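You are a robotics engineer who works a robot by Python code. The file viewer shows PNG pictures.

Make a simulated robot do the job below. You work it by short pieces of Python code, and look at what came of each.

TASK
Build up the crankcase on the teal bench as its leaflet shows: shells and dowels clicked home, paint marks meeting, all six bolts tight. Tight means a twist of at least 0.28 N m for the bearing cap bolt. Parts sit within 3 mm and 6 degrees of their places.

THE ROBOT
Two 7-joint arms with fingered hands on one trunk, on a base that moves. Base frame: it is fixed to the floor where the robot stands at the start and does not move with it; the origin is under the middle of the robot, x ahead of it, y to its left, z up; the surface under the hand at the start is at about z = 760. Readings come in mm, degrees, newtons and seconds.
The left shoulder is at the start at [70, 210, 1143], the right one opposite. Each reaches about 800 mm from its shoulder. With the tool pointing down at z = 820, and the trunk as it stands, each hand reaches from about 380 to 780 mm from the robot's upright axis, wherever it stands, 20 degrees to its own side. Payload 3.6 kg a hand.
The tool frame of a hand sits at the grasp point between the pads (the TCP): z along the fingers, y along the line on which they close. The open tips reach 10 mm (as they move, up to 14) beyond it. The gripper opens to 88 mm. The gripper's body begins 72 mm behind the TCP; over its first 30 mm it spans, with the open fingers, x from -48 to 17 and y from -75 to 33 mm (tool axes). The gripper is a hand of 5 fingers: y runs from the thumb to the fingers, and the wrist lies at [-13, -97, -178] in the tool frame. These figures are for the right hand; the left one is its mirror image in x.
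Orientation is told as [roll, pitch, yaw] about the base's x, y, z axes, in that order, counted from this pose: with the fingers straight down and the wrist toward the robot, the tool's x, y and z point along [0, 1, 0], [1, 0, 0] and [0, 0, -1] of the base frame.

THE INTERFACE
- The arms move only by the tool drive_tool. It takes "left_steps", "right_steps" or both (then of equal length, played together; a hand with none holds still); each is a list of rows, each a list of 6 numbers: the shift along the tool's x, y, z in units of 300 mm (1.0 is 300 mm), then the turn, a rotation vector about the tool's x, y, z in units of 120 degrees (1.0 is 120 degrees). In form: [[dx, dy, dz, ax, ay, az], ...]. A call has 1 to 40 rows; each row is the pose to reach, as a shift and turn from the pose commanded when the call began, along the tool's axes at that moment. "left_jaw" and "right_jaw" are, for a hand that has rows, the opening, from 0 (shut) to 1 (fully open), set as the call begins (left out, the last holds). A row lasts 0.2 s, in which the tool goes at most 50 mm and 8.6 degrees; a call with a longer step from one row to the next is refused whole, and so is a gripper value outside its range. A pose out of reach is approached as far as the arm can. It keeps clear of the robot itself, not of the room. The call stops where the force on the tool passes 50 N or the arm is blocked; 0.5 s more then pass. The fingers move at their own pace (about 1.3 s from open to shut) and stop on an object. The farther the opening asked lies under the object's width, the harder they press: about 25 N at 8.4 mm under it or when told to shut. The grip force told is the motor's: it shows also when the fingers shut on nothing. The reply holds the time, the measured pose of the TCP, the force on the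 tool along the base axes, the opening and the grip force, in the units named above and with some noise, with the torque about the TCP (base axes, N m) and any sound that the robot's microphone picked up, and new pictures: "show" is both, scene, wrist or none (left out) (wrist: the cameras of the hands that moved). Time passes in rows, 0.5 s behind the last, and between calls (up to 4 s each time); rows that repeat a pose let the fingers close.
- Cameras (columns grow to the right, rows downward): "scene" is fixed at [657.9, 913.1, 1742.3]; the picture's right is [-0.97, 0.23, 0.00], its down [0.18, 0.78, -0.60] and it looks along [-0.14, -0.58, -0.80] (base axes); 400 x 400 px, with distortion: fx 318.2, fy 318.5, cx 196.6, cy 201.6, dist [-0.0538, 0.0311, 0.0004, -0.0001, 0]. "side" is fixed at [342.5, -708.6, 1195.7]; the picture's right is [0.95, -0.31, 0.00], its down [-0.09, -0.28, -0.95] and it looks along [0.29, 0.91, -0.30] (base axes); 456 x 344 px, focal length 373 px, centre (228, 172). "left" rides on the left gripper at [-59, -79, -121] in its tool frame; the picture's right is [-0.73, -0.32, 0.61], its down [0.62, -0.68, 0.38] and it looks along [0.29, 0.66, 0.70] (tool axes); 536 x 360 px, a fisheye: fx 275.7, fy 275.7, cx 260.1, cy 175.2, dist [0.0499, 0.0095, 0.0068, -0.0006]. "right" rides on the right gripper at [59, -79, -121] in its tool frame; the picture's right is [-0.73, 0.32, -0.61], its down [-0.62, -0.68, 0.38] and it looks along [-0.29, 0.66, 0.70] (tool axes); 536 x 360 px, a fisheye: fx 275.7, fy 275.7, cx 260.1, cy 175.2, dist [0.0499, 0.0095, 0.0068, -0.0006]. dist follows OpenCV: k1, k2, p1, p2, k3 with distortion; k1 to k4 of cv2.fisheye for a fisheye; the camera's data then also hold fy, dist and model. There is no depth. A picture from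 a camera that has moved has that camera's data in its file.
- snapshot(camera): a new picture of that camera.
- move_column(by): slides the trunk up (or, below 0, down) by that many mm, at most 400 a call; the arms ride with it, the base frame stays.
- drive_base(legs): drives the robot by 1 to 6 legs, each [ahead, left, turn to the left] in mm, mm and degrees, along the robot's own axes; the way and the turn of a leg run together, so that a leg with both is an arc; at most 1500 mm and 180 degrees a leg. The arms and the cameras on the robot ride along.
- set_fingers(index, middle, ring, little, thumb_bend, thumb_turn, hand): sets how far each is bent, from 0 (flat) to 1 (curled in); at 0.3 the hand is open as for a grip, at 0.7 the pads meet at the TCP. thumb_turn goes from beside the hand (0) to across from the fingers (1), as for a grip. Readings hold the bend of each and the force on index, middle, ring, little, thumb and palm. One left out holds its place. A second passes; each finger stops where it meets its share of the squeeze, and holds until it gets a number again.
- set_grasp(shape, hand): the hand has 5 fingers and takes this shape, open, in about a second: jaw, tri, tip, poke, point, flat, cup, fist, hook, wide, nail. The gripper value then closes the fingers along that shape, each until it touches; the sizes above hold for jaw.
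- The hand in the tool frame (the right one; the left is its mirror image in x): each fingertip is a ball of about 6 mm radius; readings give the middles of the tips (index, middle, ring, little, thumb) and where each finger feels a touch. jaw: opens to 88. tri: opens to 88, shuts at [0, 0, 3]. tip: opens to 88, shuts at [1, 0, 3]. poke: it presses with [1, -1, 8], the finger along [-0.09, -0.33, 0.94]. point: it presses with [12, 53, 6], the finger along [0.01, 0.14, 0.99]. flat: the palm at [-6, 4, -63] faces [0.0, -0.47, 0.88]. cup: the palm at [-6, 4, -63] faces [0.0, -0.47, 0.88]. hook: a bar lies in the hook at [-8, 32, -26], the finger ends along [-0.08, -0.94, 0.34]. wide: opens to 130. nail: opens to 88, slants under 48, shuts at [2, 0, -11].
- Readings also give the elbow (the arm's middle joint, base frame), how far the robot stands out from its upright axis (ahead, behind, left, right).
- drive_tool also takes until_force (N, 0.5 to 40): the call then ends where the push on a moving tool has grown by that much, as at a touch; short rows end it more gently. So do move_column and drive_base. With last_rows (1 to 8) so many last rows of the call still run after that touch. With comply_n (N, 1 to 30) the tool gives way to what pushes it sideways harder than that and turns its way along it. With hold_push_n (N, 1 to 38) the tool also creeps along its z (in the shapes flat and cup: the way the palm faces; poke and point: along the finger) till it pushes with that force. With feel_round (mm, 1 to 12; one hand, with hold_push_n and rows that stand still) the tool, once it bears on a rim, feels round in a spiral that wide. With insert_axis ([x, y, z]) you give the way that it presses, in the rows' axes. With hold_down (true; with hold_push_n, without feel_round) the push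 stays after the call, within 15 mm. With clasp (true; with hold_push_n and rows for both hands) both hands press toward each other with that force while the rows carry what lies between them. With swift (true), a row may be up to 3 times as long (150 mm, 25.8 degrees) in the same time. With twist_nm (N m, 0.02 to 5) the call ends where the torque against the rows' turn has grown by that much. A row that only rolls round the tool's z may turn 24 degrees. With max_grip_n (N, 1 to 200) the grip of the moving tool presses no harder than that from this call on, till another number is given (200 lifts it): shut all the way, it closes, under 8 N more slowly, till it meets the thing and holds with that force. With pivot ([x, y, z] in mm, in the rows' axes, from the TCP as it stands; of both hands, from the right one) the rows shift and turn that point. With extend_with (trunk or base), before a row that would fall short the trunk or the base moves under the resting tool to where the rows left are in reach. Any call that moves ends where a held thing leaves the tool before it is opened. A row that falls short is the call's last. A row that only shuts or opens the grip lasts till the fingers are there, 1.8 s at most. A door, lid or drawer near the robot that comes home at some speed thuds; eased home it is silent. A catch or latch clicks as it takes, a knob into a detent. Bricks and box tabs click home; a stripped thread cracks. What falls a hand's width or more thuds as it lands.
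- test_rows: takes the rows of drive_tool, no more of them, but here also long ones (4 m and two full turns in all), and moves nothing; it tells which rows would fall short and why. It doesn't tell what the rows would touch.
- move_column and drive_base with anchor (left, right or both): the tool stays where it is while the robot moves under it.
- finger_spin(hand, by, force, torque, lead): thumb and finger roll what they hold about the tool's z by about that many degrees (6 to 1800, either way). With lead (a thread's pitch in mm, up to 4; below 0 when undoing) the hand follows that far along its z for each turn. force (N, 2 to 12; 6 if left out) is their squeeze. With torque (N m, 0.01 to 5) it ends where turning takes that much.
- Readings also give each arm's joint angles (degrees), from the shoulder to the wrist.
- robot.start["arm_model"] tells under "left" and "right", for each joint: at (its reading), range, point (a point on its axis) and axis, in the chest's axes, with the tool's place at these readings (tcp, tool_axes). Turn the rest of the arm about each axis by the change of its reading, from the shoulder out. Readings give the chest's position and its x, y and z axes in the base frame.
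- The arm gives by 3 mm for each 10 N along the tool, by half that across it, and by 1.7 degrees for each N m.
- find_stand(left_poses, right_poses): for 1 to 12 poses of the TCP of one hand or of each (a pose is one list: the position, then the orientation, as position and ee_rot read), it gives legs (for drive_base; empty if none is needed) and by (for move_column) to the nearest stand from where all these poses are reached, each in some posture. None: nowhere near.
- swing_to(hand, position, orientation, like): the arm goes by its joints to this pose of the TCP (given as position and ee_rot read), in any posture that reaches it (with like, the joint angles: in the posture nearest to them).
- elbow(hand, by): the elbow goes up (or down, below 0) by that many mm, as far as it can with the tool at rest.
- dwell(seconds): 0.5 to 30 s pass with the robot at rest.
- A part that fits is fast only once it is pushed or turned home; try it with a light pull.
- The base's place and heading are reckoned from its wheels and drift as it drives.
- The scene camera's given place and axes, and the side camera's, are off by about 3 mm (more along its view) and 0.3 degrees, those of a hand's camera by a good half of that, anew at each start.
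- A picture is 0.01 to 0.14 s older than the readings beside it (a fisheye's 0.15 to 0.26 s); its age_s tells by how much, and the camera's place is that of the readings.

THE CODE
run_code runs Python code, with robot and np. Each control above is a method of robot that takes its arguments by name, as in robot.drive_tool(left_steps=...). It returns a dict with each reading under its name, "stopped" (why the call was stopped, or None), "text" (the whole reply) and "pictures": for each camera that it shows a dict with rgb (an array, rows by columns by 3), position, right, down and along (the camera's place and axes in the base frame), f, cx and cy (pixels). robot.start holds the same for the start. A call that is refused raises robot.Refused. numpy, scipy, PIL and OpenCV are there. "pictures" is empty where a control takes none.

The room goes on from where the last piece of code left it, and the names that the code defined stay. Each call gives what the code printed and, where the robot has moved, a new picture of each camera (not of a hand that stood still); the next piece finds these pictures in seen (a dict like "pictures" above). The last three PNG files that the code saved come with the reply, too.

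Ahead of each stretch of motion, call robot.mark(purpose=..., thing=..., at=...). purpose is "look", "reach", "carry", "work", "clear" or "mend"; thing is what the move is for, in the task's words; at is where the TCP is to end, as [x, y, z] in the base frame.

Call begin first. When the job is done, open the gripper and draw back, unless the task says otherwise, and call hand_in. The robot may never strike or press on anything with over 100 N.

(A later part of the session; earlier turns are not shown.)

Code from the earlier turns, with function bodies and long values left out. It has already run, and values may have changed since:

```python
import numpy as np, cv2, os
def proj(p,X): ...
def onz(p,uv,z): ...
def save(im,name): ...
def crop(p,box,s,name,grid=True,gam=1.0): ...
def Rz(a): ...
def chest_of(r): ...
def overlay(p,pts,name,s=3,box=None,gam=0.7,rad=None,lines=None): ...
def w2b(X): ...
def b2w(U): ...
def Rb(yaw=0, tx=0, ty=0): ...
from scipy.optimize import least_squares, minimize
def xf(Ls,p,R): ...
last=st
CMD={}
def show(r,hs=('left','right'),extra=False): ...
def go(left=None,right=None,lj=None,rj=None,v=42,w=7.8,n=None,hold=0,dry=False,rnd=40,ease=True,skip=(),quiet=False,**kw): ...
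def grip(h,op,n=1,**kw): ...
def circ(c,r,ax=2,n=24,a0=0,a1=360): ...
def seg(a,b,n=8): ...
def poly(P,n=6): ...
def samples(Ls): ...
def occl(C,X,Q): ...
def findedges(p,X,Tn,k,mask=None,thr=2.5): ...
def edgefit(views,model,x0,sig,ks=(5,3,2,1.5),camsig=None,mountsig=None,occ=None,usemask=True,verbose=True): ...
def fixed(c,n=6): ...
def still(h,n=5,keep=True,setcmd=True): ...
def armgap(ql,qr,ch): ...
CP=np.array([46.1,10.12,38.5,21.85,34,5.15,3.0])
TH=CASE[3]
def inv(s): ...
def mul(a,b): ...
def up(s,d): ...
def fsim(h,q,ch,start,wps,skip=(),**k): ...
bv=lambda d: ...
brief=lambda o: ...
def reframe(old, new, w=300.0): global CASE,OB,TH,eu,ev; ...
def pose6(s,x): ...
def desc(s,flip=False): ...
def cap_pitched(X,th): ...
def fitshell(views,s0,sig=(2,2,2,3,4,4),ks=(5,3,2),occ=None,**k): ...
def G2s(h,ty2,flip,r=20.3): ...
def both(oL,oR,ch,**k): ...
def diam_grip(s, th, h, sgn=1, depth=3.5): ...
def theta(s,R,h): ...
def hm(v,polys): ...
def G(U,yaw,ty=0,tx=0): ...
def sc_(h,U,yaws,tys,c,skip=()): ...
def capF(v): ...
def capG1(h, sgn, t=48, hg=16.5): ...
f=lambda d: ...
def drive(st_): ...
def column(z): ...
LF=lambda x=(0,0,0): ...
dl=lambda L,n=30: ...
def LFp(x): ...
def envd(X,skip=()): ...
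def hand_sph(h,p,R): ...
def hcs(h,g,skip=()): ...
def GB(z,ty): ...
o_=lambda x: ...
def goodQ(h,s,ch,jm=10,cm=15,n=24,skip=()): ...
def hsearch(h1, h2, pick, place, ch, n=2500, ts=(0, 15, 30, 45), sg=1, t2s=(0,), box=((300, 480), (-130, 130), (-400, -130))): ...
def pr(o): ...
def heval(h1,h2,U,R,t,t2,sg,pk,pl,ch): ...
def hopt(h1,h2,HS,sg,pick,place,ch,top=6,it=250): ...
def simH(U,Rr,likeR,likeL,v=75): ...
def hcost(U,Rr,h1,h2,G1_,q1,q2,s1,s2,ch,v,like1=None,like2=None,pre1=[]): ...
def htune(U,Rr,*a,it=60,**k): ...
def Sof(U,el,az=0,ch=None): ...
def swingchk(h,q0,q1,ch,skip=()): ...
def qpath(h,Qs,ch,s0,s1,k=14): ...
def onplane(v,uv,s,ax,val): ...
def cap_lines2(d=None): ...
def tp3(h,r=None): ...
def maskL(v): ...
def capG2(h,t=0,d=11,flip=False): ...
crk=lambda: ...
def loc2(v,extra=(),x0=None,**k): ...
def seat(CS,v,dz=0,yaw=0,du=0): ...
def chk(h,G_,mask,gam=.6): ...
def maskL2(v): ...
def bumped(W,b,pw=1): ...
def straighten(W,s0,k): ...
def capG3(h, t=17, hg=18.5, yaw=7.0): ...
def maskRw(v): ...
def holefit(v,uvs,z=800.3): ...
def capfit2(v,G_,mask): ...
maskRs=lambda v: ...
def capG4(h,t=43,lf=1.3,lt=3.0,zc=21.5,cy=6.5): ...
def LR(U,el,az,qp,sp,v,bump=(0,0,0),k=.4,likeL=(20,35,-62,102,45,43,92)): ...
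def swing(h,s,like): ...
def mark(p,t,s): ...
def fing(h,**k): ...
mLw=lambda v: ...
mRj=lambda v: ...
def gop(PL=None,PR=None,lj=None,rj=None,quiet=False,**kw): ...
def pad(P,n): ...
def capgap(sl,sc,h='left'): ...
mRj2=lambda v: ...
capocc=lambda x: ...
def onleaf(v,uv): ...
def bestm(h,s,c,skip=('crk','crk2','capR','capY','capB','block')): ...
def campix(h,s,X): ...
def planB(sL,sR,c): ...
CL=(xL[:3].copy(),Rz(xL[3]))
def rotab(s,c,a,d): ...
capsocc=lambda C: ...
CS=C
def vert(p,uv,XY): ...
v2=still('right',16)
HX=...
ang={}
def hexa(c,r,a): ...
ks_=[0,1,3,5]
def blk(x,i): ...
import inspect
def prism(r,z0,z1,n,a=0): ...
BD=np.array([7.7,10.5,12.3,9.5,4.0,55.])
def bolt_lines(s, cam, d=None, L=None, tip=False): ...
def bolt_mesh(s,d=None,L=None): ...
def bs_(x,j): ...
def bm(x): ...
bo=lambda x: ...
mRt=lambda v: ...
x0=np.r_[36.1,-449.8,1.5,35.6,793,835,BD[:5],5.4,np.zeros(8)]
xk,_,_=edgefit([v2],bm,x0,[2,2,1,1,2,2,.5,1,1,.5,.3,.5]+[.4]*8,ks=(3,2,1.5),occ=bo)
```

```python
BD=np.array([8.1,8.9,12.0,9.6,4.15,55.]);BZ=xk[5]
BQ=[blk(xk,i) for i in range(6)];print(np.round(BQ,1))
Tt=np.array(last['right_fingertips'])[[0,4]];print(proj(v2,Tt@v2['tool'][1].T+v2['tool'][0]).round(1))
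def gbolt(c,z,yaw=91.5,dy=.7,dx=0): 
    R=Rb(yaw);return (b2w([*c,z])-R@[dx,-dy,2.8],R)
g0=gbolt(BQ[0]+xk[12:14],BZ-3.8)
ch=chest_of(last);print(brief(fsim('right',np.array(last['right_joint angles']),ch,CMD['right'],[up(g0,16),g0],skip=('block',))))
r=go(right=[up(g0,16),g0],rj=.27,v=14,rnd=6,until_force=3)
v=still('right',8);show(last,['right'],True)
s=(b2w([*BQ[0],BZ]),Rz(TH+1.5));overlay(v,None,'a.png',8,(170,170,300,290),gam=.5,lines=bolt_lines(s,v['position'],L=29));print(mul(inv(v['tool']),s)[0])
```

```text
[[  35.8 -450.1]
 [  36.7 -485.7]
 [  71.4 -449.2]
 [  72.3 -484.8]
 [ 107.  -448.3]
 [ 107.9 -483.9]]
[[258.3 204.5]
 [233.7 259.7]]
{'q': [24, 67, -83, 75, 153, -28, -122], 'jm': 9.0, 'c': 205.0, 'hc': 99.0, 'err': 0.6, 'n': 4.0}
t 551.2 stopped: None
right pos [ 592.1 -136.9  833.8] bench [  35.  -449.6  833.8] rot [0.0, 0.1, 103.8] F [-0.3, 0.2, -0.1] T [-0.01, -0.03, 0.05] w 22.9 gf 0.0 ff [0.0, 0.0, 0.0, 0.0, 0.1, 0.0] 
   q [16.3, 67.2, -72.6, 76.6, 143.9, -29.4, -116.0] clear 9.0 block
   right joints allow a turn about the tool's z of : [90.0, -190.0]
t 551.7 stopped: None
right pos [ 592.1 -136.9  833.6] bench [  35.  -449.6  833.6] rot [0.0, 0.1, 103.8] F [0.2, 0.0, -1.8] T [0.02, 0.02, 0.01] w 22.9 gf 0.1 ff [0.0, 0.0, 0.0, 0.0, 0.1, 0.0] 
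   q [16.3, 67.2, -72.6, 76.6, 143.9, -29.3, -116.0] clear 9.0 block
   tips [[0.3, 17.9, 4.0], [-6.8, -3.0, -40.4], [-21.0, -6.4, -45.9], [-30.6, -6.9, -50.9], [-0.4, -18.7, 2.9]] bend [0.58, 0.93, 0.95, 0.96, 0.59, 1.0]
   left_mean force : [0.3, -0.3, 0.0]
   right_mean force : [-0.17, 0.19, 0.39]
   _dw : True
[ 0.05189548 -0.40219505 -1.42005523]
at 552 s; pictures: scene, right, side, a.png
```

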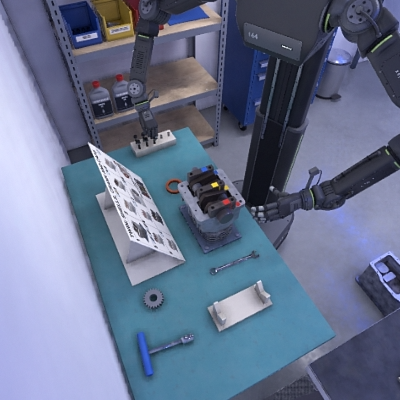

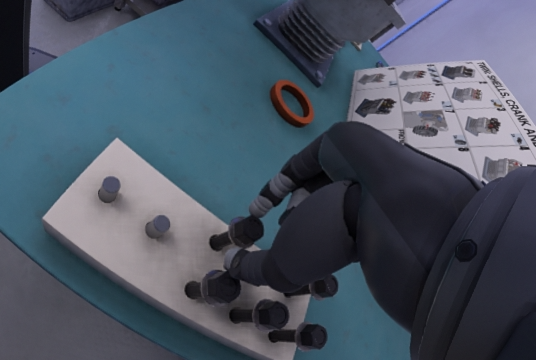

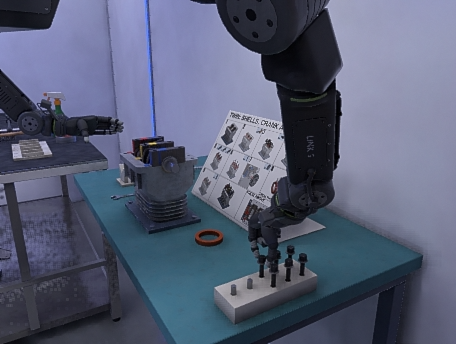

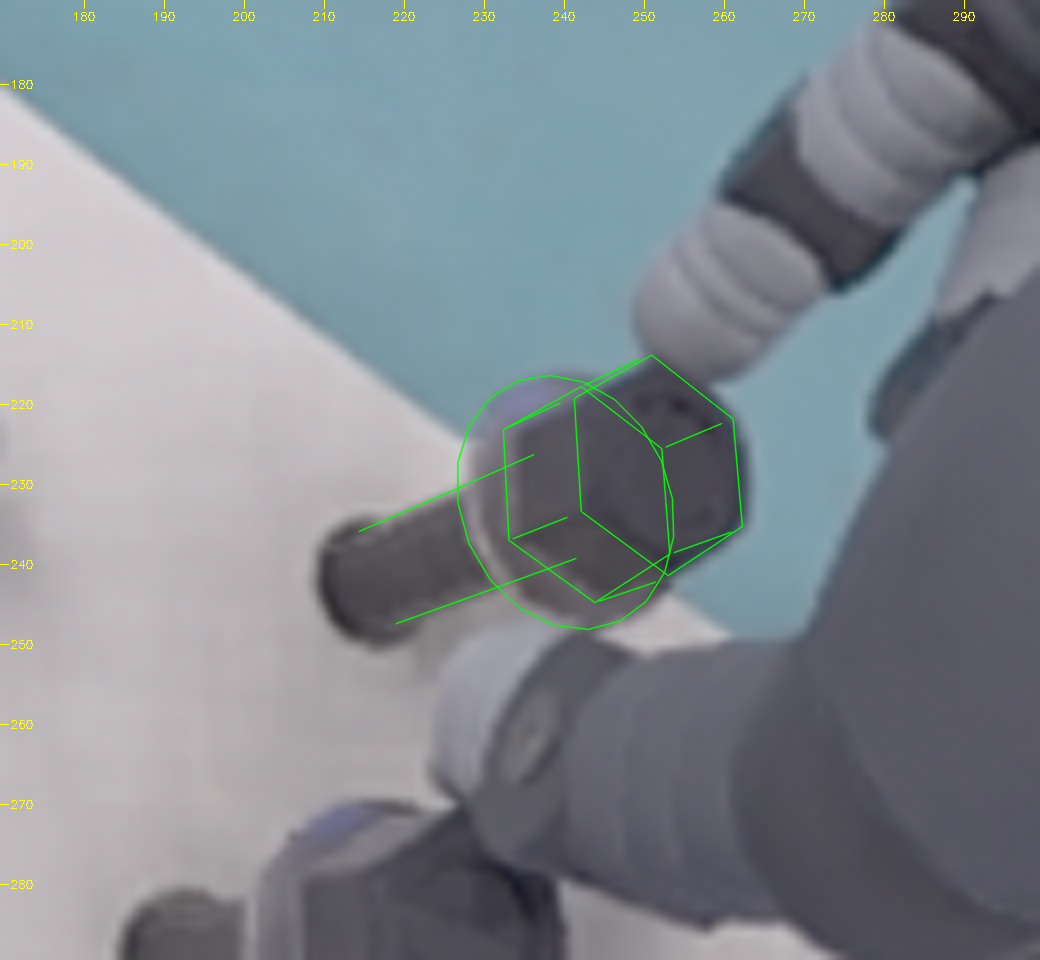

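```python
r=grip('right',.05,max_grip_n=10)
if 9<r['right_gripper_width']<17:
    mark('carry','bearing cap bolt',b2w([-34,0,1000]))
    r=go(right=[up(CMD['right'],75)],v=22,until_force=5)
v=still('right',10);show(last,['right'],True)
sb=mul(v['tool'],(np.array([-.5,-.7,-1.5]),np.diag([1.,-1,-1])))
overlay(v,None,'a.png',8,(170,170,300,290),gam=.5,lines=bolt_lines(sb,v['position'],tip=True))
```

```text
t 553.1 stopped: None
right pos [ 592.  -136.7  833.9] bench [  35.  -449.4  833.9] rot [0.0, 0.1, 103.8] F [-0.3, 0.0, 0.1] T [0.01, 0.02, 0.0] w 6.4 gf 9.3 ff [10.4, 0.0, 0.0, 0.0, 9.4, 0.1] 
   q [16.3, 67.2, -72.6, 76.6, 143.9, -29.3, -116.0] clear 9.0 block
   tips [[1.6, 9.7, 4.0], [-7.4, -2.8, -45.4], [-21.1, -6.1, -51.5], [-30.0, -7.8, -55.6], [0.0, -11.6, 2.7]] bend [0.66, 0.97, 0.98, 0.99, 0.66, 1.0]
   left_mean force : [0.22, 0.16, 0.11]
   right_mean force : [0.01, 0.25, 0.34]
   right_touch : [[0.4, 5.8, 3.9], None, None, None, [-0.2, -7.8, 3.0]]
   right joints allow a turn about the tool's z of : [90.0, -190.0]
t 553.6 stopped: None
right pos [ 592.1 -136.8  833.9] bench [  35.  -449.5  833.9] rot [0.0, 0.1, 103.8] F [0.5, 1.4, 1.6] T [0.04, 0.01, 0.01] w 7.2 gf 7.6 ff [9.0, 0.0, 0.0, 0.0, 7.9, 0.0] 
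   q [16.3, 67.2, -72.6, 76.6, 143.9, -29.3, -116.1] clear 9.0 block
   tips [[1.6, 9.7, 4.0], [-6.3, -2.8, -48.0], [-21.2, -5.6, -54.8], [-30.2, -5.5, -58.2], [0.0, -11.6, 2.7]] bend [0.66, 1.0, 1.0, 1.0, 0.66, 1.0]
   left_mean force : [0.02, 0.21, 0.15]
   right_mean force : [0.17, 0.63, 0.67]
   right_touch : [[0.5, 5.9, 4.2], None, None, None, [0.1, -8.0, 3.3]]
   _dw : True
at 554 s; pictures: scene, right, side, a.png
```

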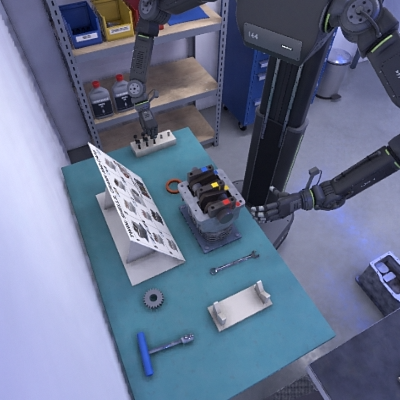

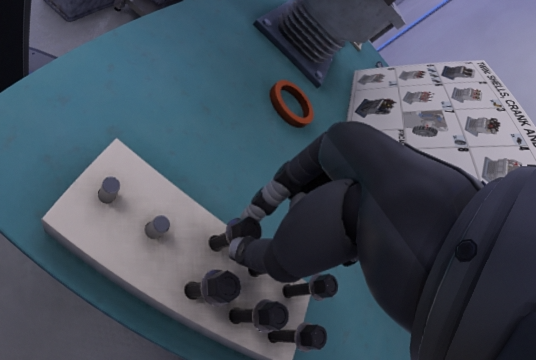

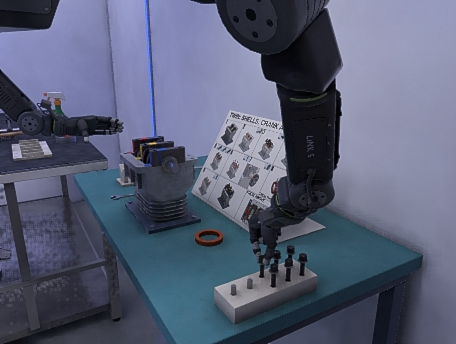

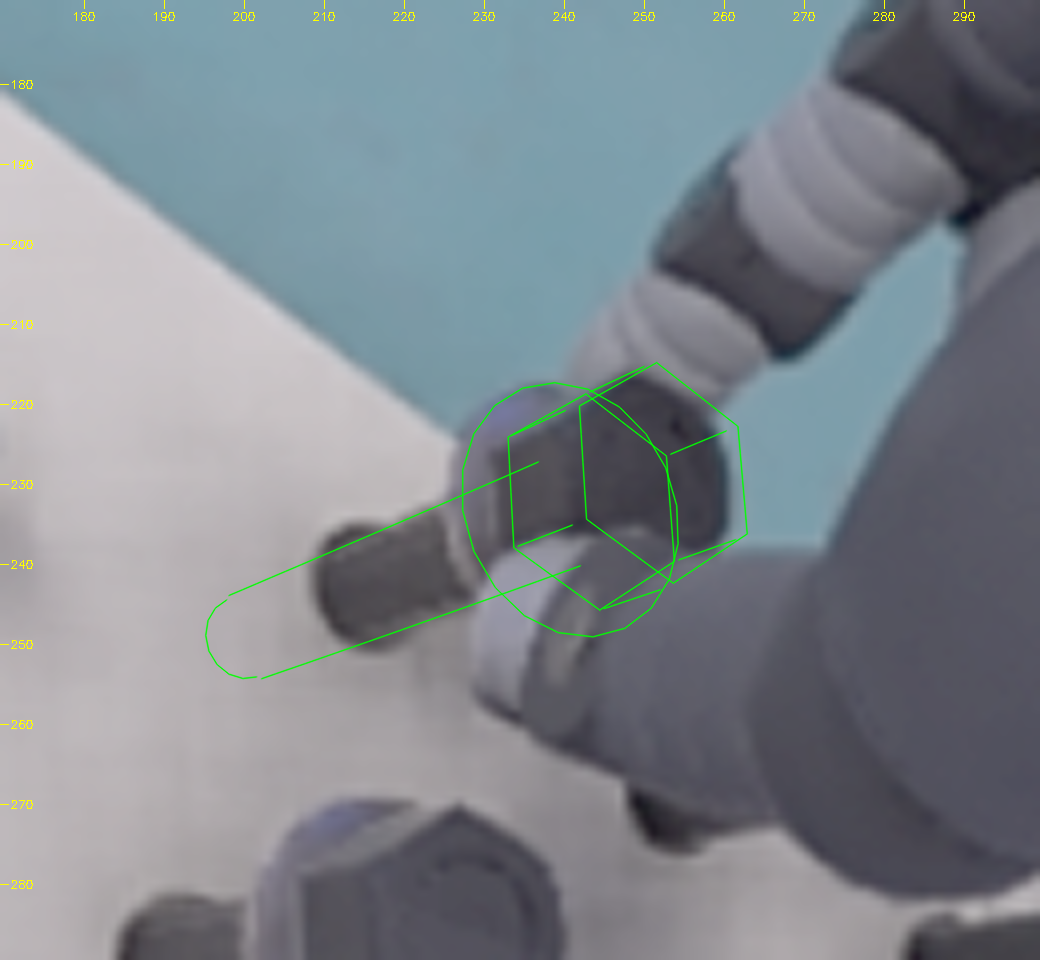

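```python
mark('carry','bearing cap bolt',b2w([-34,0,1000]))
r=go(right=[up(CMD['right'],75)],v=22,until_force=5)
v=still('right',10);show(last,['right'],True)
sb=mul(v['tool'],(np.array([-.2,-1.6,-1.2]),np.diag([1.,-1,-1])))
overlay(v,None,'a.png',8,(170,170,300,290),gam=.5,lines=bolt_lines(sb,v['position'],tip=True))
```

```text
t 557.3 stopped: None
right pos [ 591.1 -137.1  910.1] bench [  34.  -449.6  910.1] rot [0.0, 0.1, 103.8] F [-0.4, -0.2, -0.5] T [0.01, 0.02, -0.02] w 7.5 gf 9.6 ff [9.4, 0.0, 0.1, 0.1, 9.3, 0.1] 
   q [19.4, 80.1, -73.2, 93.9, 138.0, -26.9, -104.4] clear 85.0 block
   right_touch : [[2.5, 6.8, 4.4], None, None, None, [1.3, -8.3, 3.2]]
   right joints allow a turn about the tool's z of : [70.0, -180.0]
t 557.8 stopped: None
right pos [ 591.1 -137.2  910.1] bench [  34.  -449.7  910.1] rot [0.0, 0.1, 103.8] F [-0.1, -0.5, -0.4] T [0.0, -0.01, 0.0] w 6.9 gf 8.4 ff [8.8, 0.0, 0.0, 0.1, 8.6, 0.1] 
   q [19.4, 80.1, -73.2, 93.9, 138.0, -26.9, -104.4] clear 85.0 block
   tips [[2.0, 9.4, 3.9], [-7.9, -2.6, -48.7], [-20.4, -3.9, -55.3], [-30.8, -5.1, -59.3], [1.8, -11.8, 2.3]] bend [0.65, 1.0, 1.0, 1.0, 0.65, 1.0]
   left_mean force : [-0.17, 0.05, -0.45]
   right_mean force : [0.16, 0.19, -0.27]
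   right_touch : [[2.3, 6.9, 4.2], None, None, None, [1.9, -6.3, 1.8]]
   _dw : True
at 558 s; pictures: scene, right, side, a.png
```

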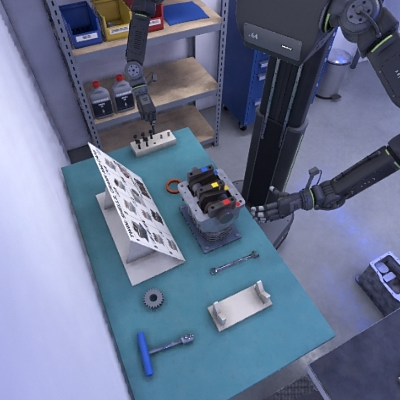

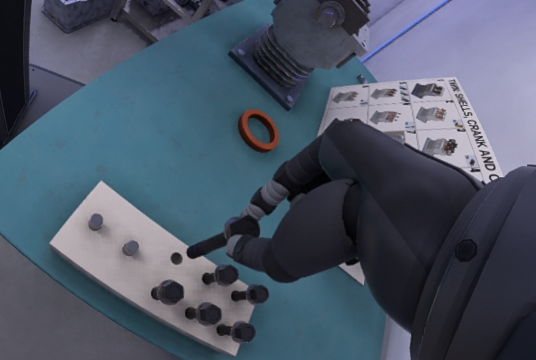

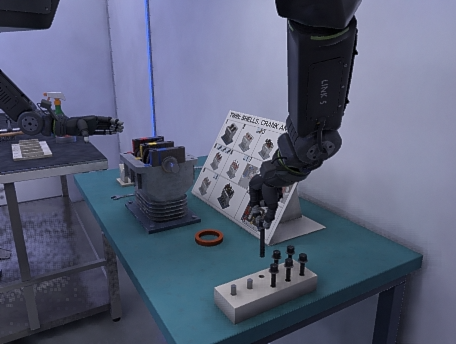

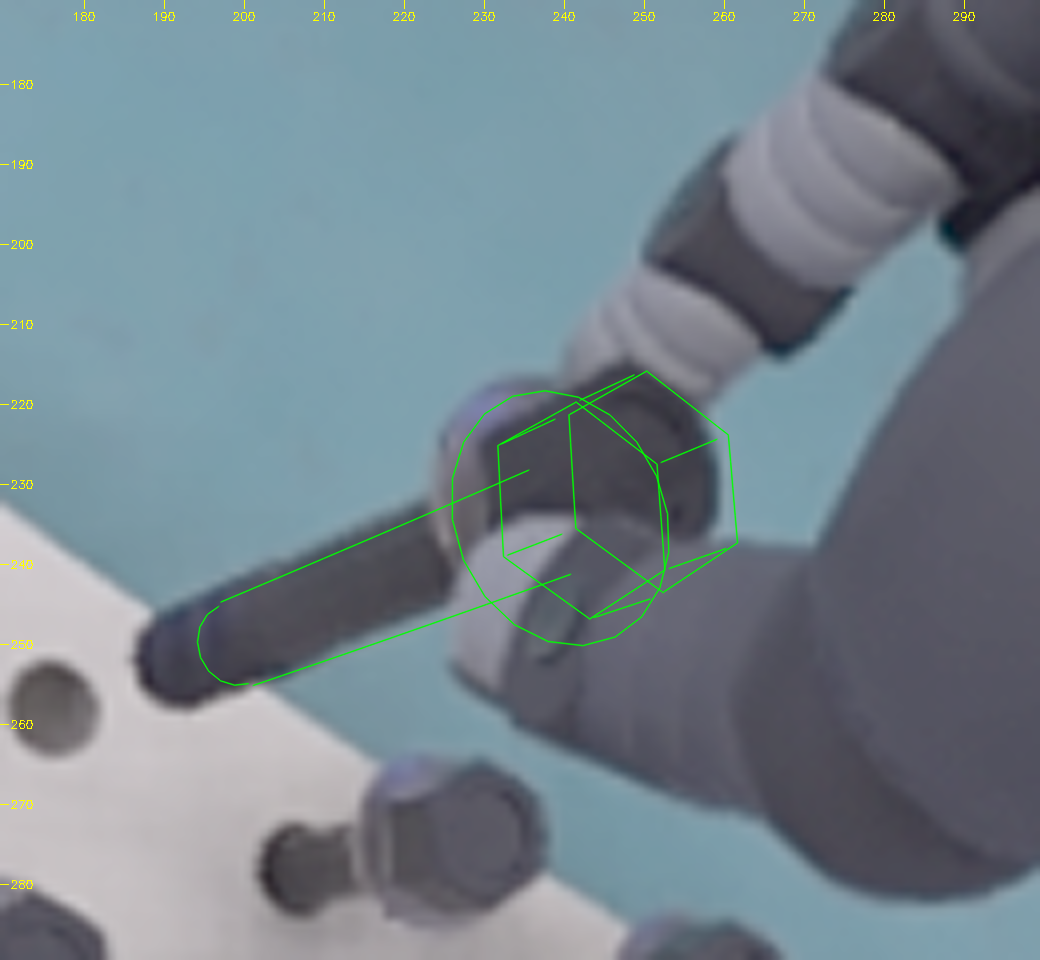

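```python
sd=fixed('side',10)
mRb=lambda v:hm(v,[[(238,212),(262,178),(290,148),(330,115),(536,110),(536,360),(330,290),(270,282),(228,260),(224,246),(230,235),(245,232),(262,236),(272,236),(278,226),(270,216),(258,221),(248,213)]])
mRb(v)
sb=mul(v['tool'],(np.array([1,-1,-1.2]),np.diag([1.,-1,-1])))
m=lambda x:bolt_lines(pose6(sb,x[:6]),v['position'],np.r_[BD[:4],x[6],x[7]],tip=True)
x,_,_=edgefit([v],m,np.r_[np.zeros(6),4.2,61],[1.5,1.5,1,3,3,5,.3,3],ks=(5,3,2,1.5),occ=lambda x:bolt_mesh(pose6(sb,x[:6]),np.r_[BD[:4],x[6],x[7]]))
s1=pose6(sb,x[:6]);Gb=mul(inv(v['tool']),s1);print(Gb[0].round(1),Gb[1][:,2].round(3))
off=bv([2.7,4,0])
a=overlay(v,None,None,7,(170,180,280,280),gam=.5,lines=m(x))
b=overlay(sd,None,None,10,(235,200,295,270),gam=.6,lines=bolt_lines((s1[0]+off,s1[1]),sd['position'],np.r_[BD[:4],x[6],x[7]],tip=True))
save(np.hstack([a,b]),'a.png')
```

```text
fit [ 2.800e-01  2.900e-01  3.000e-02  2.570e+00 -8.000e-01 -1.600e-01
  4.510e+00  6.128e+01] sd [0.4  0.62 0.84 1.05 0.76 2.13 0.14 2.69] [(71, 0.34)]
[ 1.3 -1.3 -1.2] [-0.014  0.045 -0.999]
at 558 s; pictures: a.png
```

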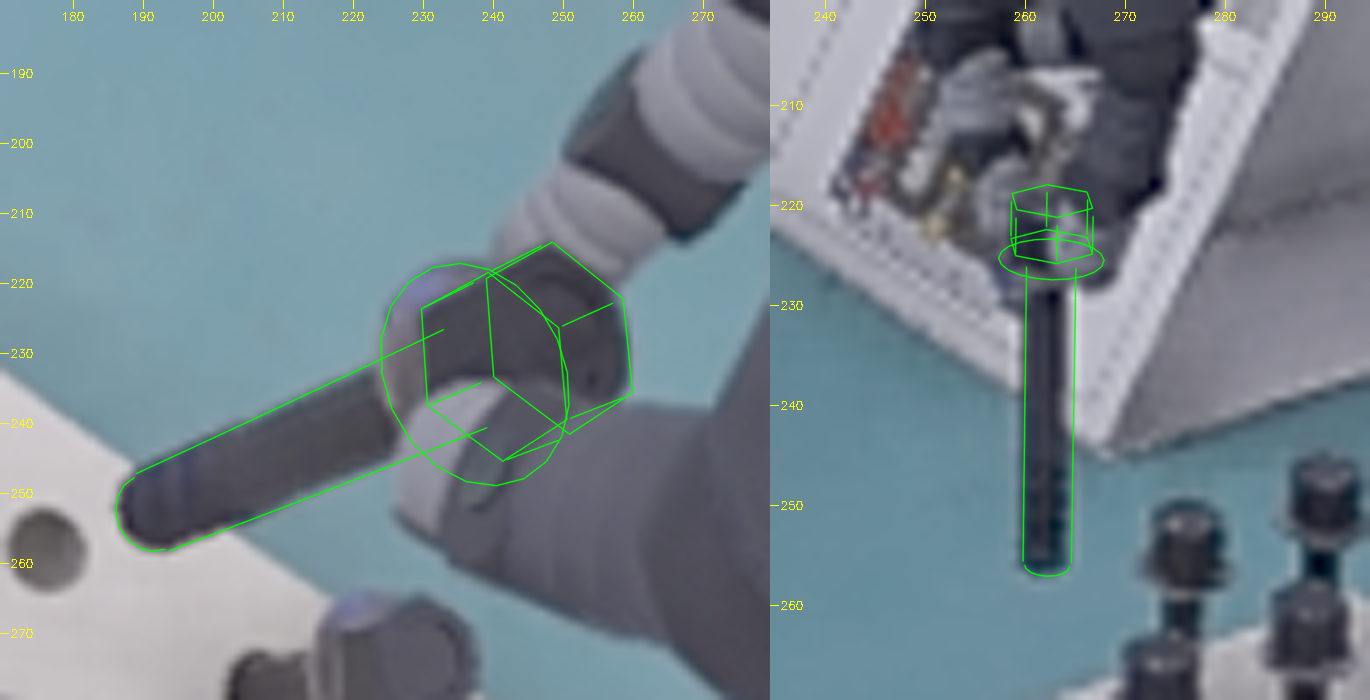

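```python
BD=np.array([8.1,8.9,12.0,9.6,4.2,61.])
def hole(C,u,v,z=0): return C[0]+C[1]@[u,v,39.2+z]
def overhole(C,u,v,tipz,Gb,yaw=95):
    R=Rb(yaw);tip=Gb[0]-73*Gb[1][:,2];return (hole(C,u,v,tipz)-R@tip,R)
Gb0=(Gb[0],np.diag([1.,-1,-1]))
hv=overhole(CS,-34,0,8,Gb0);desc(hv)
ch=chest_of(last);qR=np.array(last['right_joint angles'])
W=[(b2w([15,-330,1040]),Rb(93)),(b2w([-25,-130,1085]),Rb(95)),up(hv,25),hv]
o=fsim('right',qR,ch,CMD['right'],W,rnd=60);print(brief(o));print(o['Q'][::2].round())
print([round(armgap(np.array(last['left_joint angles']),q,ch)) for q in o['Q']])
```

```text
[ -32.9    2.4 1049.3] yaw,pitch,roll [-175.    0. -180.]
{'q': [52, 23, -76, 102, 53, -58, 4], 'jm': 16.0, 'c': 166.0, 'hc': 99.0, 'err': 0.7, 'n': 15.0}
[[ 22.  81. -75.  98. 132. -26. -97.]
 [ 32.  85. -77. 113. 109. -26. -67.]
 [ 38.  83. -74. 124.  89. -32. -40.]
 [ 43.  72. -72. 128.  73. -42. -18.]
 [ 47.  58. -71. 127.  64. -52.  -4.]
 [ 51.  42. -72. 121.  59. -59.   3.]
 [ 53.  27. -74. 108.  55. -61.   5.]
 [ 52.  23. -76. 102.  53. -58.   4.]]
[503, 504, 501, 476, 447, 415, 380, 345, 312, 280, 246, 211, 177, 153, 147]
at 558 s; pictures: none, as the robot has not moved
```

```python
mark('carry','bearing cap bolt',hv)
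r=go(right=W,rnd=60)
vr=still('right',10);vl=still('left',10)
mLo=lambda v:hm(v,[[(0,100),(245,115),(245,180),(215,180),(255,260),(330,320),(330,360),(0,360)]])
mRb(vr);mLo(vl)
x=loc2(vr,[capsocc(CS)],x0=np.r_[CS[0],TH],ks=(4,3,2,1.5));CR=(x[:3].copy(),Rz(x[3]))
x=loc2(vl,[capsocc(CL)],x0=np.r_[CL[0],TH],ks=(4,3,2,1.5));CL=(x[:3].copy(),Rz(x[3]))
sb=mul(vr['tool'],Gb);sbL=mul(CL,mul(inv(CR),sb))
def toplines(C): return sum([xf([circ([u,0,39.2],5.15,n=16) for u in (-34,34)]+poly([[-46,-10,39.2],[46,-10,39.2],[46,10,39.2],[-46,10,39.2]]),*seat(C,v_)) for v_ in (-75,0,75)],[])
save(np.hstack([overlay(vr,None,None,6,(130,170,290,320),gam=.5,lines=toplines(CR)+bolt_lines(sb,vr['position'],tip=True)),overlay(vl,None,None,6,(320,130,470,280),gam=.5,lines=toplines(CL)+bolt_lines(sbL,vl['position'],tip=True))]),'a.png')
```

```text
t 561.4 stopped: None
right pos [ 427.7  290.7 1049.5] bench [ -33.8    3.3 1049.5] rot [0.0, -0.2, 107.5] F [-0.9, 0.1, -1.7] T [0.02, -0.01, 0.02] w 7.0 gf 7.6 ff [8.2, 0.1, 0.0, 0.0, 8.2, 0.0] 
   q [51.3, 23.1, -75.2, 103.0, 52.7, -58.1, 3.9] clear 106.0 capY
   right_touch : [[0.5, 6.3, 4.7], None, None, None, [2.1, -8.1, 3.2]]
   right joints allow a turn about the tool's z of : [50.0, -110.0]
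fit [462.53 295.57 930.    12.64] sd [0.1  0.17 0.35 0.08] [(138, 0.1)]
fit [462.18 299.5  928.82  12.55] sd [0.63 0.33 0.42 0.17] [(125, 0.16)]
at 562 s; pictures: scene, right, side, a.png
```

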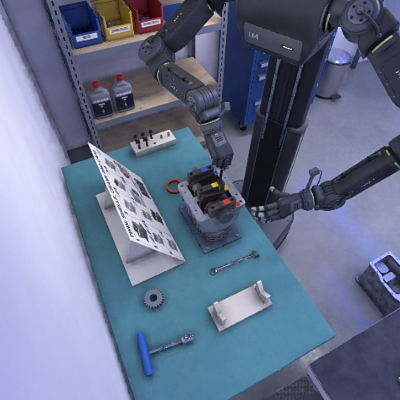

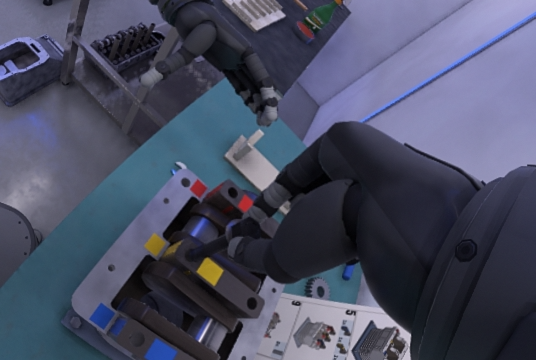

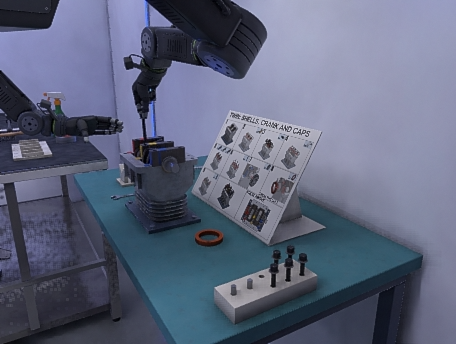

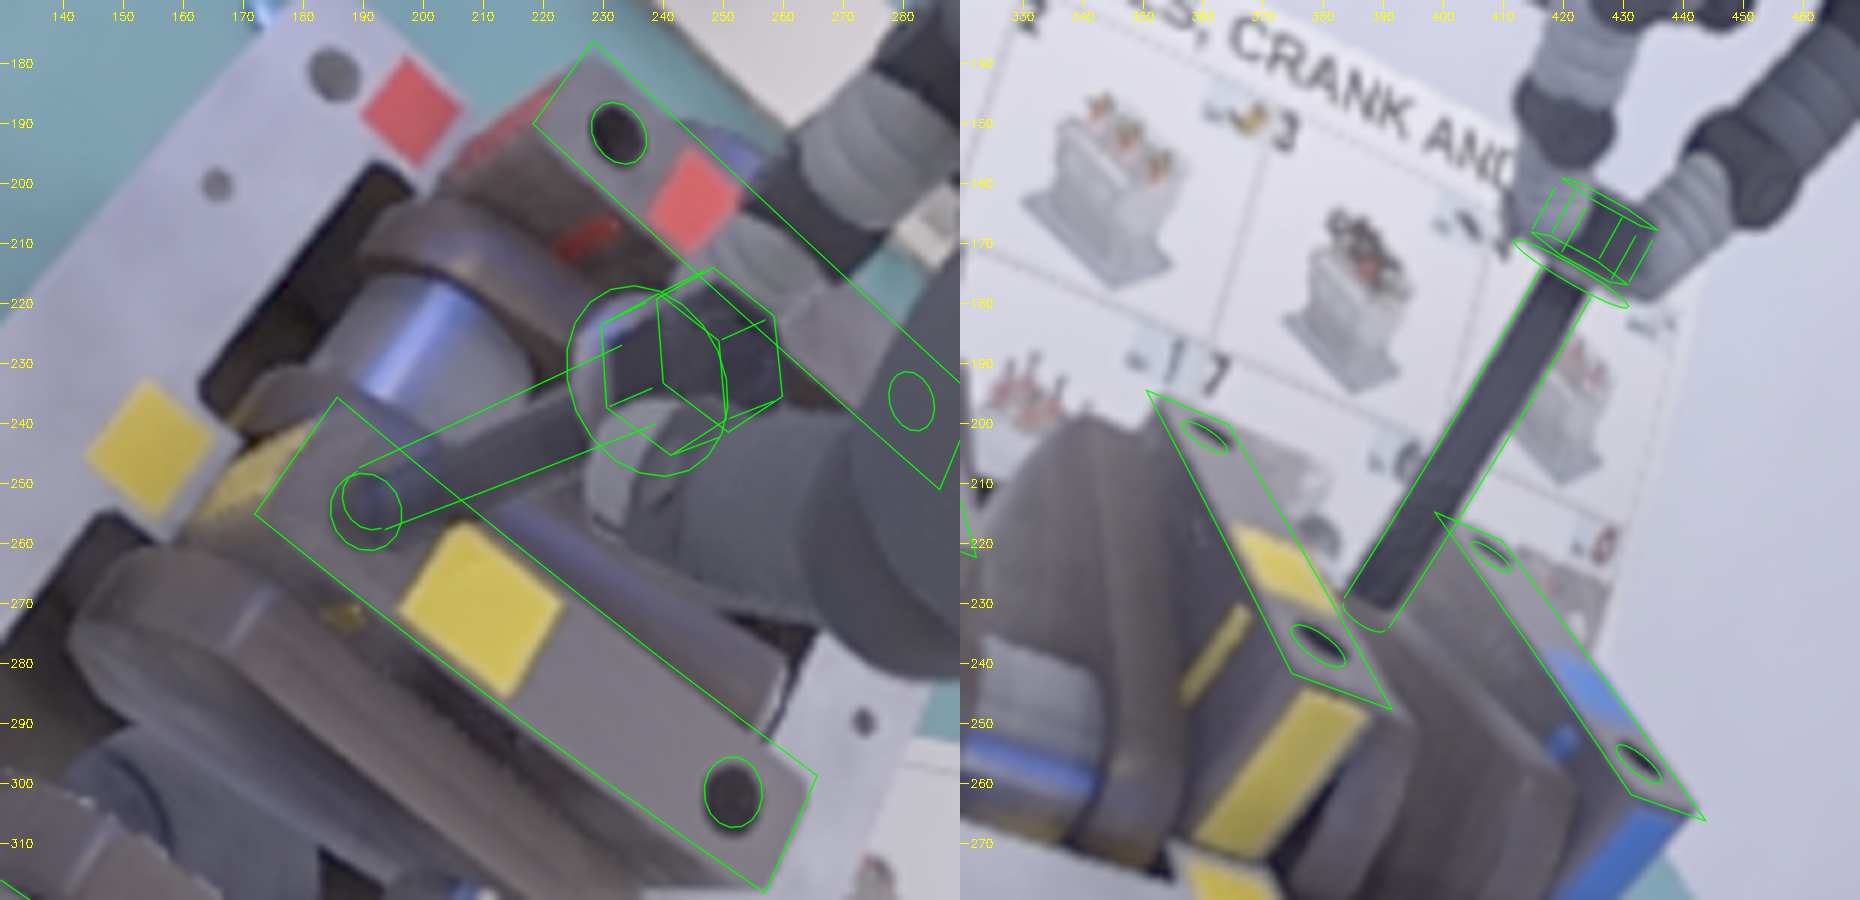

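```python
def incase(v,C):
    q=dict(v);Ci=inv(C);q['position']=Ci[0]+Ci[1]@v['position']
    for k in ('right','down','along'): q[k]=Ci[1]@v[k]
    return q
def captop():
    L,T,H,Rr,hb,rh,rc=CP
    return [circ([s*hb,0,H],rh,n=20) for s in (-1,1)]+[seg([-L+rc,s*T,H],[L-rc,s*T,H],18) for s in (-1,1)]+[seg([s*L,-T+rc,H],[s*L,T-rc,H],5) for s in (-1,1)]+[seg([-4.5,s*7.9,H+.1],[-22,s*7.9,H+.1],8) for s in (-1,1)]+[seg([x,-7,H+.1],[x,7,H+.1],8) for x in (-3.5,-23)]
def fit2(views,model,x0,sig,occ,ks=(5,3,2,1.5),cs=.5,verbose=True):
    # like edgefit, but the model's lines may depend on the view; each camera may shift a little
    x0=np.array(x0,float);sig=np.array(sig,float);fr=np.where(sig>0)[0];nf=len(fr);nv=len(views);S=np.r_[sig[fr],np.full(3*nv,cs)];y=np.zeros(len(S))
    for p in views:
        if 'spl' not in p: findedges(p,np.array([p['position']+p['along']*100]),np.ones((1,3)),2)
    def unpack(y):
        z=y*S;x=x0.copy();x[fr]+=z[:nf];vs=[]
        for i,p in enumerate(views): q=dict(p);q['position']=p['position']+z[nf+3*i:nf+3*i+3];vs.append(q)
        return x,vs
    for k in ks:
        x,vs=unpack(y);E=[];O=occ(x)
        for p in vs:
            X,Tn=samples(model(x,p));e,n,w=findedges(p,X,Tn,k,p.get('mask'));E.append((e,n,w*~occl(p['position'],X,O)))
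        def res(y):
            x,vs=unpack(y);R=[]
            for p,(e,n,w) in zip(vs,E):
                X,_=samples(model(x,p));i=w>0;r=((proj(p,X[i])-e[i])*n[i]).sum(1);c=k/4;R.append(np.sign(r)*c*np.sqrt(np.log1p((r/c)**2))*np.sqrt(w[i])/0.8)
            return np.concatenate(R+[y])
        o=least_squares(res,y,max_nfev=12);y=o.x
    x,vs=unpack(y);sd=np.zeros(len(x));sd[fr]=(np.sqrt(np.diag(np.linalg.inv(o.jac.T@o.jac)))*S)[:nf]
    if verbose: print('fit',x.round(2).tolist(),'sd',sd.round(2).tolist(),[int((w>0).sum()) for e,n,w in E])
    return x,vs
I3=np.eye(3)
def boltcap(vr,vl,CR,CL,sb,u,vv,Lsig=0,tip=True,L=None,sig=(2,2,2,3,3,6),pic=True,extra=None):
    a,b=incase(vr,CR),incase(vl,CL);s0=mul(inv(CR),sb);c0=(np.array([0,vv,.7]),I3)
    # hide the fingertips in the left view
    b['mask']=b['mask'].copy();T=np.array(last['right_fingertips'])[[0,4]]@vr['tool'][1].T+vr['tool'][0];T=(T-CR[0])@CR[1]
    for t in T:
        for dz in (0,6,12):
            uv=proj(b,(t+[0,0,dz])[None])[0];cv2.circle(b['mask'],tuple(int(round(k)) for k in uv),int(7.5*b['f']/np.linalg.norm(t-b['position'])),1,-1)
    d=lambda x:np.r_[BD[:5],x[12]]
    m=lambda x,p:bolt_lines(pose6(s0,x[:6]),p['position'],d(x),L=L,tip=tip)+xf(captop(),*pose6(c0,x[6:12]))
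    oc=lambda x:np.concatenate([bolt_mesh(pose6(s0,x[:6]),d(x),L=L)]+([] if extra is None else [extra]))
    x,vs=fit2([a,b],m,np.r_[np.zeros(12),BD[5]],list(sig)+[1,1,1,.3,.3,1,Lsig],oc)
    s=pose6(s0,x[:6]);c=pose6(c0,x[6:12]);H=c[0]+c[1]@[u,0,38.5];tp=s[0]-(12+x[12])*s[1][:,2]
    print('hole',H.round(2),'head-hole',(s[0]-H).round(2),'tip-hole',(tp-H).round(2),'hex',round(np.degrees(np.arctan2(s[1][1,0],s[1][0,0])),1))
    if pic:
        ims=[]
        for p in vs:
            uv=proj(p,np.array([(s[0]+H)/2]))[0].round().astype(int);bx=(max(0,uv[0]-60),max(0,uv[1]-60),max(0,uv[0]-60)+120,max(0,uv[1]-60)+120)
            im=overlay(p,None,None,6,bx,gam=.5,lines=m(x,p));ims.append(np.pad(im,((0,720-im.shape[0]),(0,720-im.shape[1]),(0,0))))
        save(np.hstack(ims),'a.png')
    return s,H,tp,x
s,H,tp,x=boltcap(vr,vl,CR,CL,sb,-34,0,Lsig=4)
```

```text
Traceback (most recent call last):
  File "code341", line 51, in <module>
    s,H,tp,x=boltcap(vr,vl,CR,CL,sb,-34,0,Lsig=4)
             ~~~~~~~^^^^^^^^^^^^^^^^^^^^^^^^^^^^^
  File "code341", line 41, in boltcap
    x,vs=fit2([a,b],m,np.r_[np.zeros(12),BD[5]],list(sig)+[1,1,1,.3,.3,1,Lsig],oc)
         ~~~~^^^^^^^^^^^^^^^^^^^^^^^^^^^^^^^^^^^^^^^^^^^^^^^^^^^^^^^^^^^^^^^^^^^^^
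  File "code341", line 26, in fit2
    o=least_squares(res,y,max_nfev=12);y=o.x
  File "code341", line 24, in res
    X,_=samples(model(x,p));i=w>0;r=((proj(p,X[i])-e[i])*n[i]).sum(1);c=k/4;R.append(np.sign(r)*c*np.sqrt(np.log1p((r/c)**2))*np.sqrt(w[i])/0.8)
                                             ~^^^
IndexError: boolean index did not match indexed array along axis 0; size of axis is 260 but size of corresponding boolean axis is 258
at 562 s; pictures: none, as the robot has not moved
```

```python
def bolt_lines(s,cam,d=None,L=None,tip=False):
    rc,hh,hf,rf,rs,Ln=BD if d is None else d;n=18 if L is None else max(3,int(L/3));L=Ln if L is None else L
    Ls=hexa([0,0,0],rc-.15,0)+hexa([0,0,-hh],rc,0)+[circ([0,0,-hf+.6],rf,n=20)]+[seg([rc*np.cos(a),rc*np.sin(a),-1.5],[rc*np.cos(a),rc*np.sin(a),-hh+.5],4) for a in np.radians(np.arange(0,360,60))]
    c=(cam-s[0])@s[1];b=np.arctan2(c[1],c[0]);k=np.arccos(min(1,rs/np.hypot(*c[:2])))
    if L>2: Ls+=[seg([rs*np.cos(a),rs*np.sin(a),-hf-1],[rs*np.cos(a),rs*np.sin(a),-hf-L+1],n) for a in (b+k,b-k)]
    if tip: Ls+=[circ([0,0,-hf-L+.3],rs-.1,2,10,np.degrees(b-k),np.degrees(b+k))]
    return xf(Ls,*s)
BD[5]=58.5
s,H,tp,x=boltcap(vr,vl,CR,CL,sb,-34,0,Lsig=4)
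```

```text
fit [-0.82, 0.89, 0.61, -0.21, 0.84, 0.13, -0.11, -0.78, 0.79, 0.03, -0.1, -0.92, 59.02] sd [0.42, 0.48, 0.46, 0.37, 0.28, 1.98, 0.45, 0.41, 0.42, 0.28, 0.17, 0.21, 0.47] [179, 174]
hole [-34.17  -0.25  39.93] head-hole [-0.85  0.81 81.31] tip-hole [-0.69 -1.99 10.35] hex -175.2
at 562 s; pictures: a.png
```

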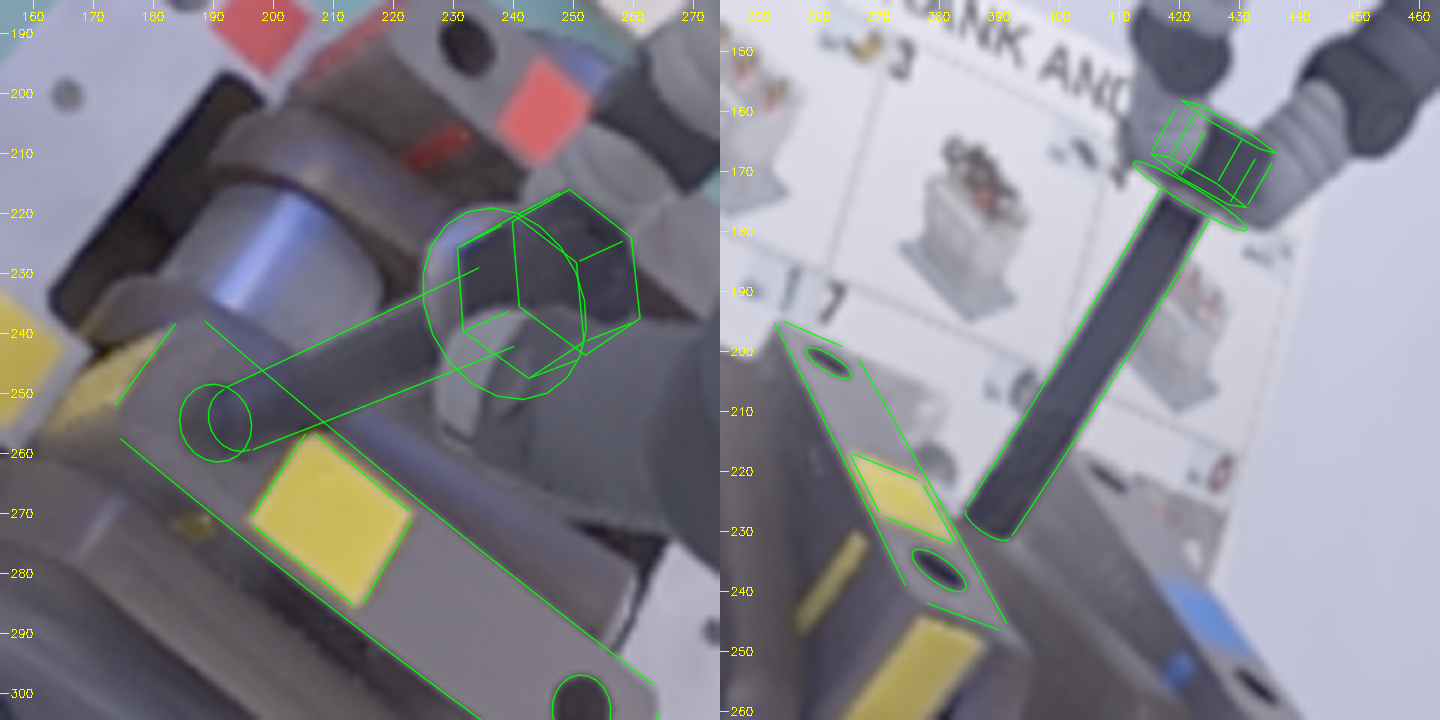

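```python
BD[5]=58.8
def look2(caps=True):
    global CR,CL
    vr=still('right',8);vl=still('left',8);mRb(vr);mLo(vl)
    x=loc2(vr,[capsocc(CR)],x0=np.r_[CR[0],TH],ks=(4,3,2,1.5),verbose=False);CR=(x[:3].copy(),Rz(x[3]));print('case',x.round(2))
    return vr,vl
def shift(s,d): return (s[0]+CR[1]@np.array(d,float),s[1])
Gb=mul(inv(vr['tool']),mul(CR,s))
t0=shift(CMD['right'],H-tp+[0,0,2.5])
r=go(right=[t0],v=6,until_force=2)
vr,vl=look2();s,H,tp,x=boltcap(vr,vl,CR,CL,mul(vr['tool'],Gb),-34,0)
```

```text
t 564.0 stopped: None
right pos [ 428.6  292.6 1042.6] bench [ -32.5    5.  1042.6] rot [0.1, -0.1, 107.6] F [-0.1, -0.1, -0.4] T [-0.02, -0.02, -0.01] w 6.0 gf 6.4 ff [7.4, 0.1, 0.1, 0.0, 7.4, 0.0] 
   q [50.8, 22.8, -75.5, 101.8, 52.5, -57.2, 3.1] clear 98.0 capY
   right_touch : [[0.9, 6.2, 3.6], None, None, None, [-0.4, -8.1, 3.5]]
   right joints allow a turn about the tool's z of : [50.0, -110.0]
case [461.88 296.14 930.1   12.66]
fit [-0.46, 0.24, -0.76, -1.0, 0.42, 1.68, -0.06, -0.68, 0.75, 0.03, -0.09, -0.95, 58.8] sd [0.42, 0.47, 0.44, 0.37, 0.28, 2.31, 0.45, 0.41, 0.41, 0.28, 0.17, 0.2, 0.0] [178, 165]
hole [-34.11  -0.13  39.9 ] head-hole [ 1.08  1.15 73.2 ] tip-hole [ 1.6  -0.35  2.42] hex -173.5
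at 565 s; pictures: scene, right, side, a.png
```

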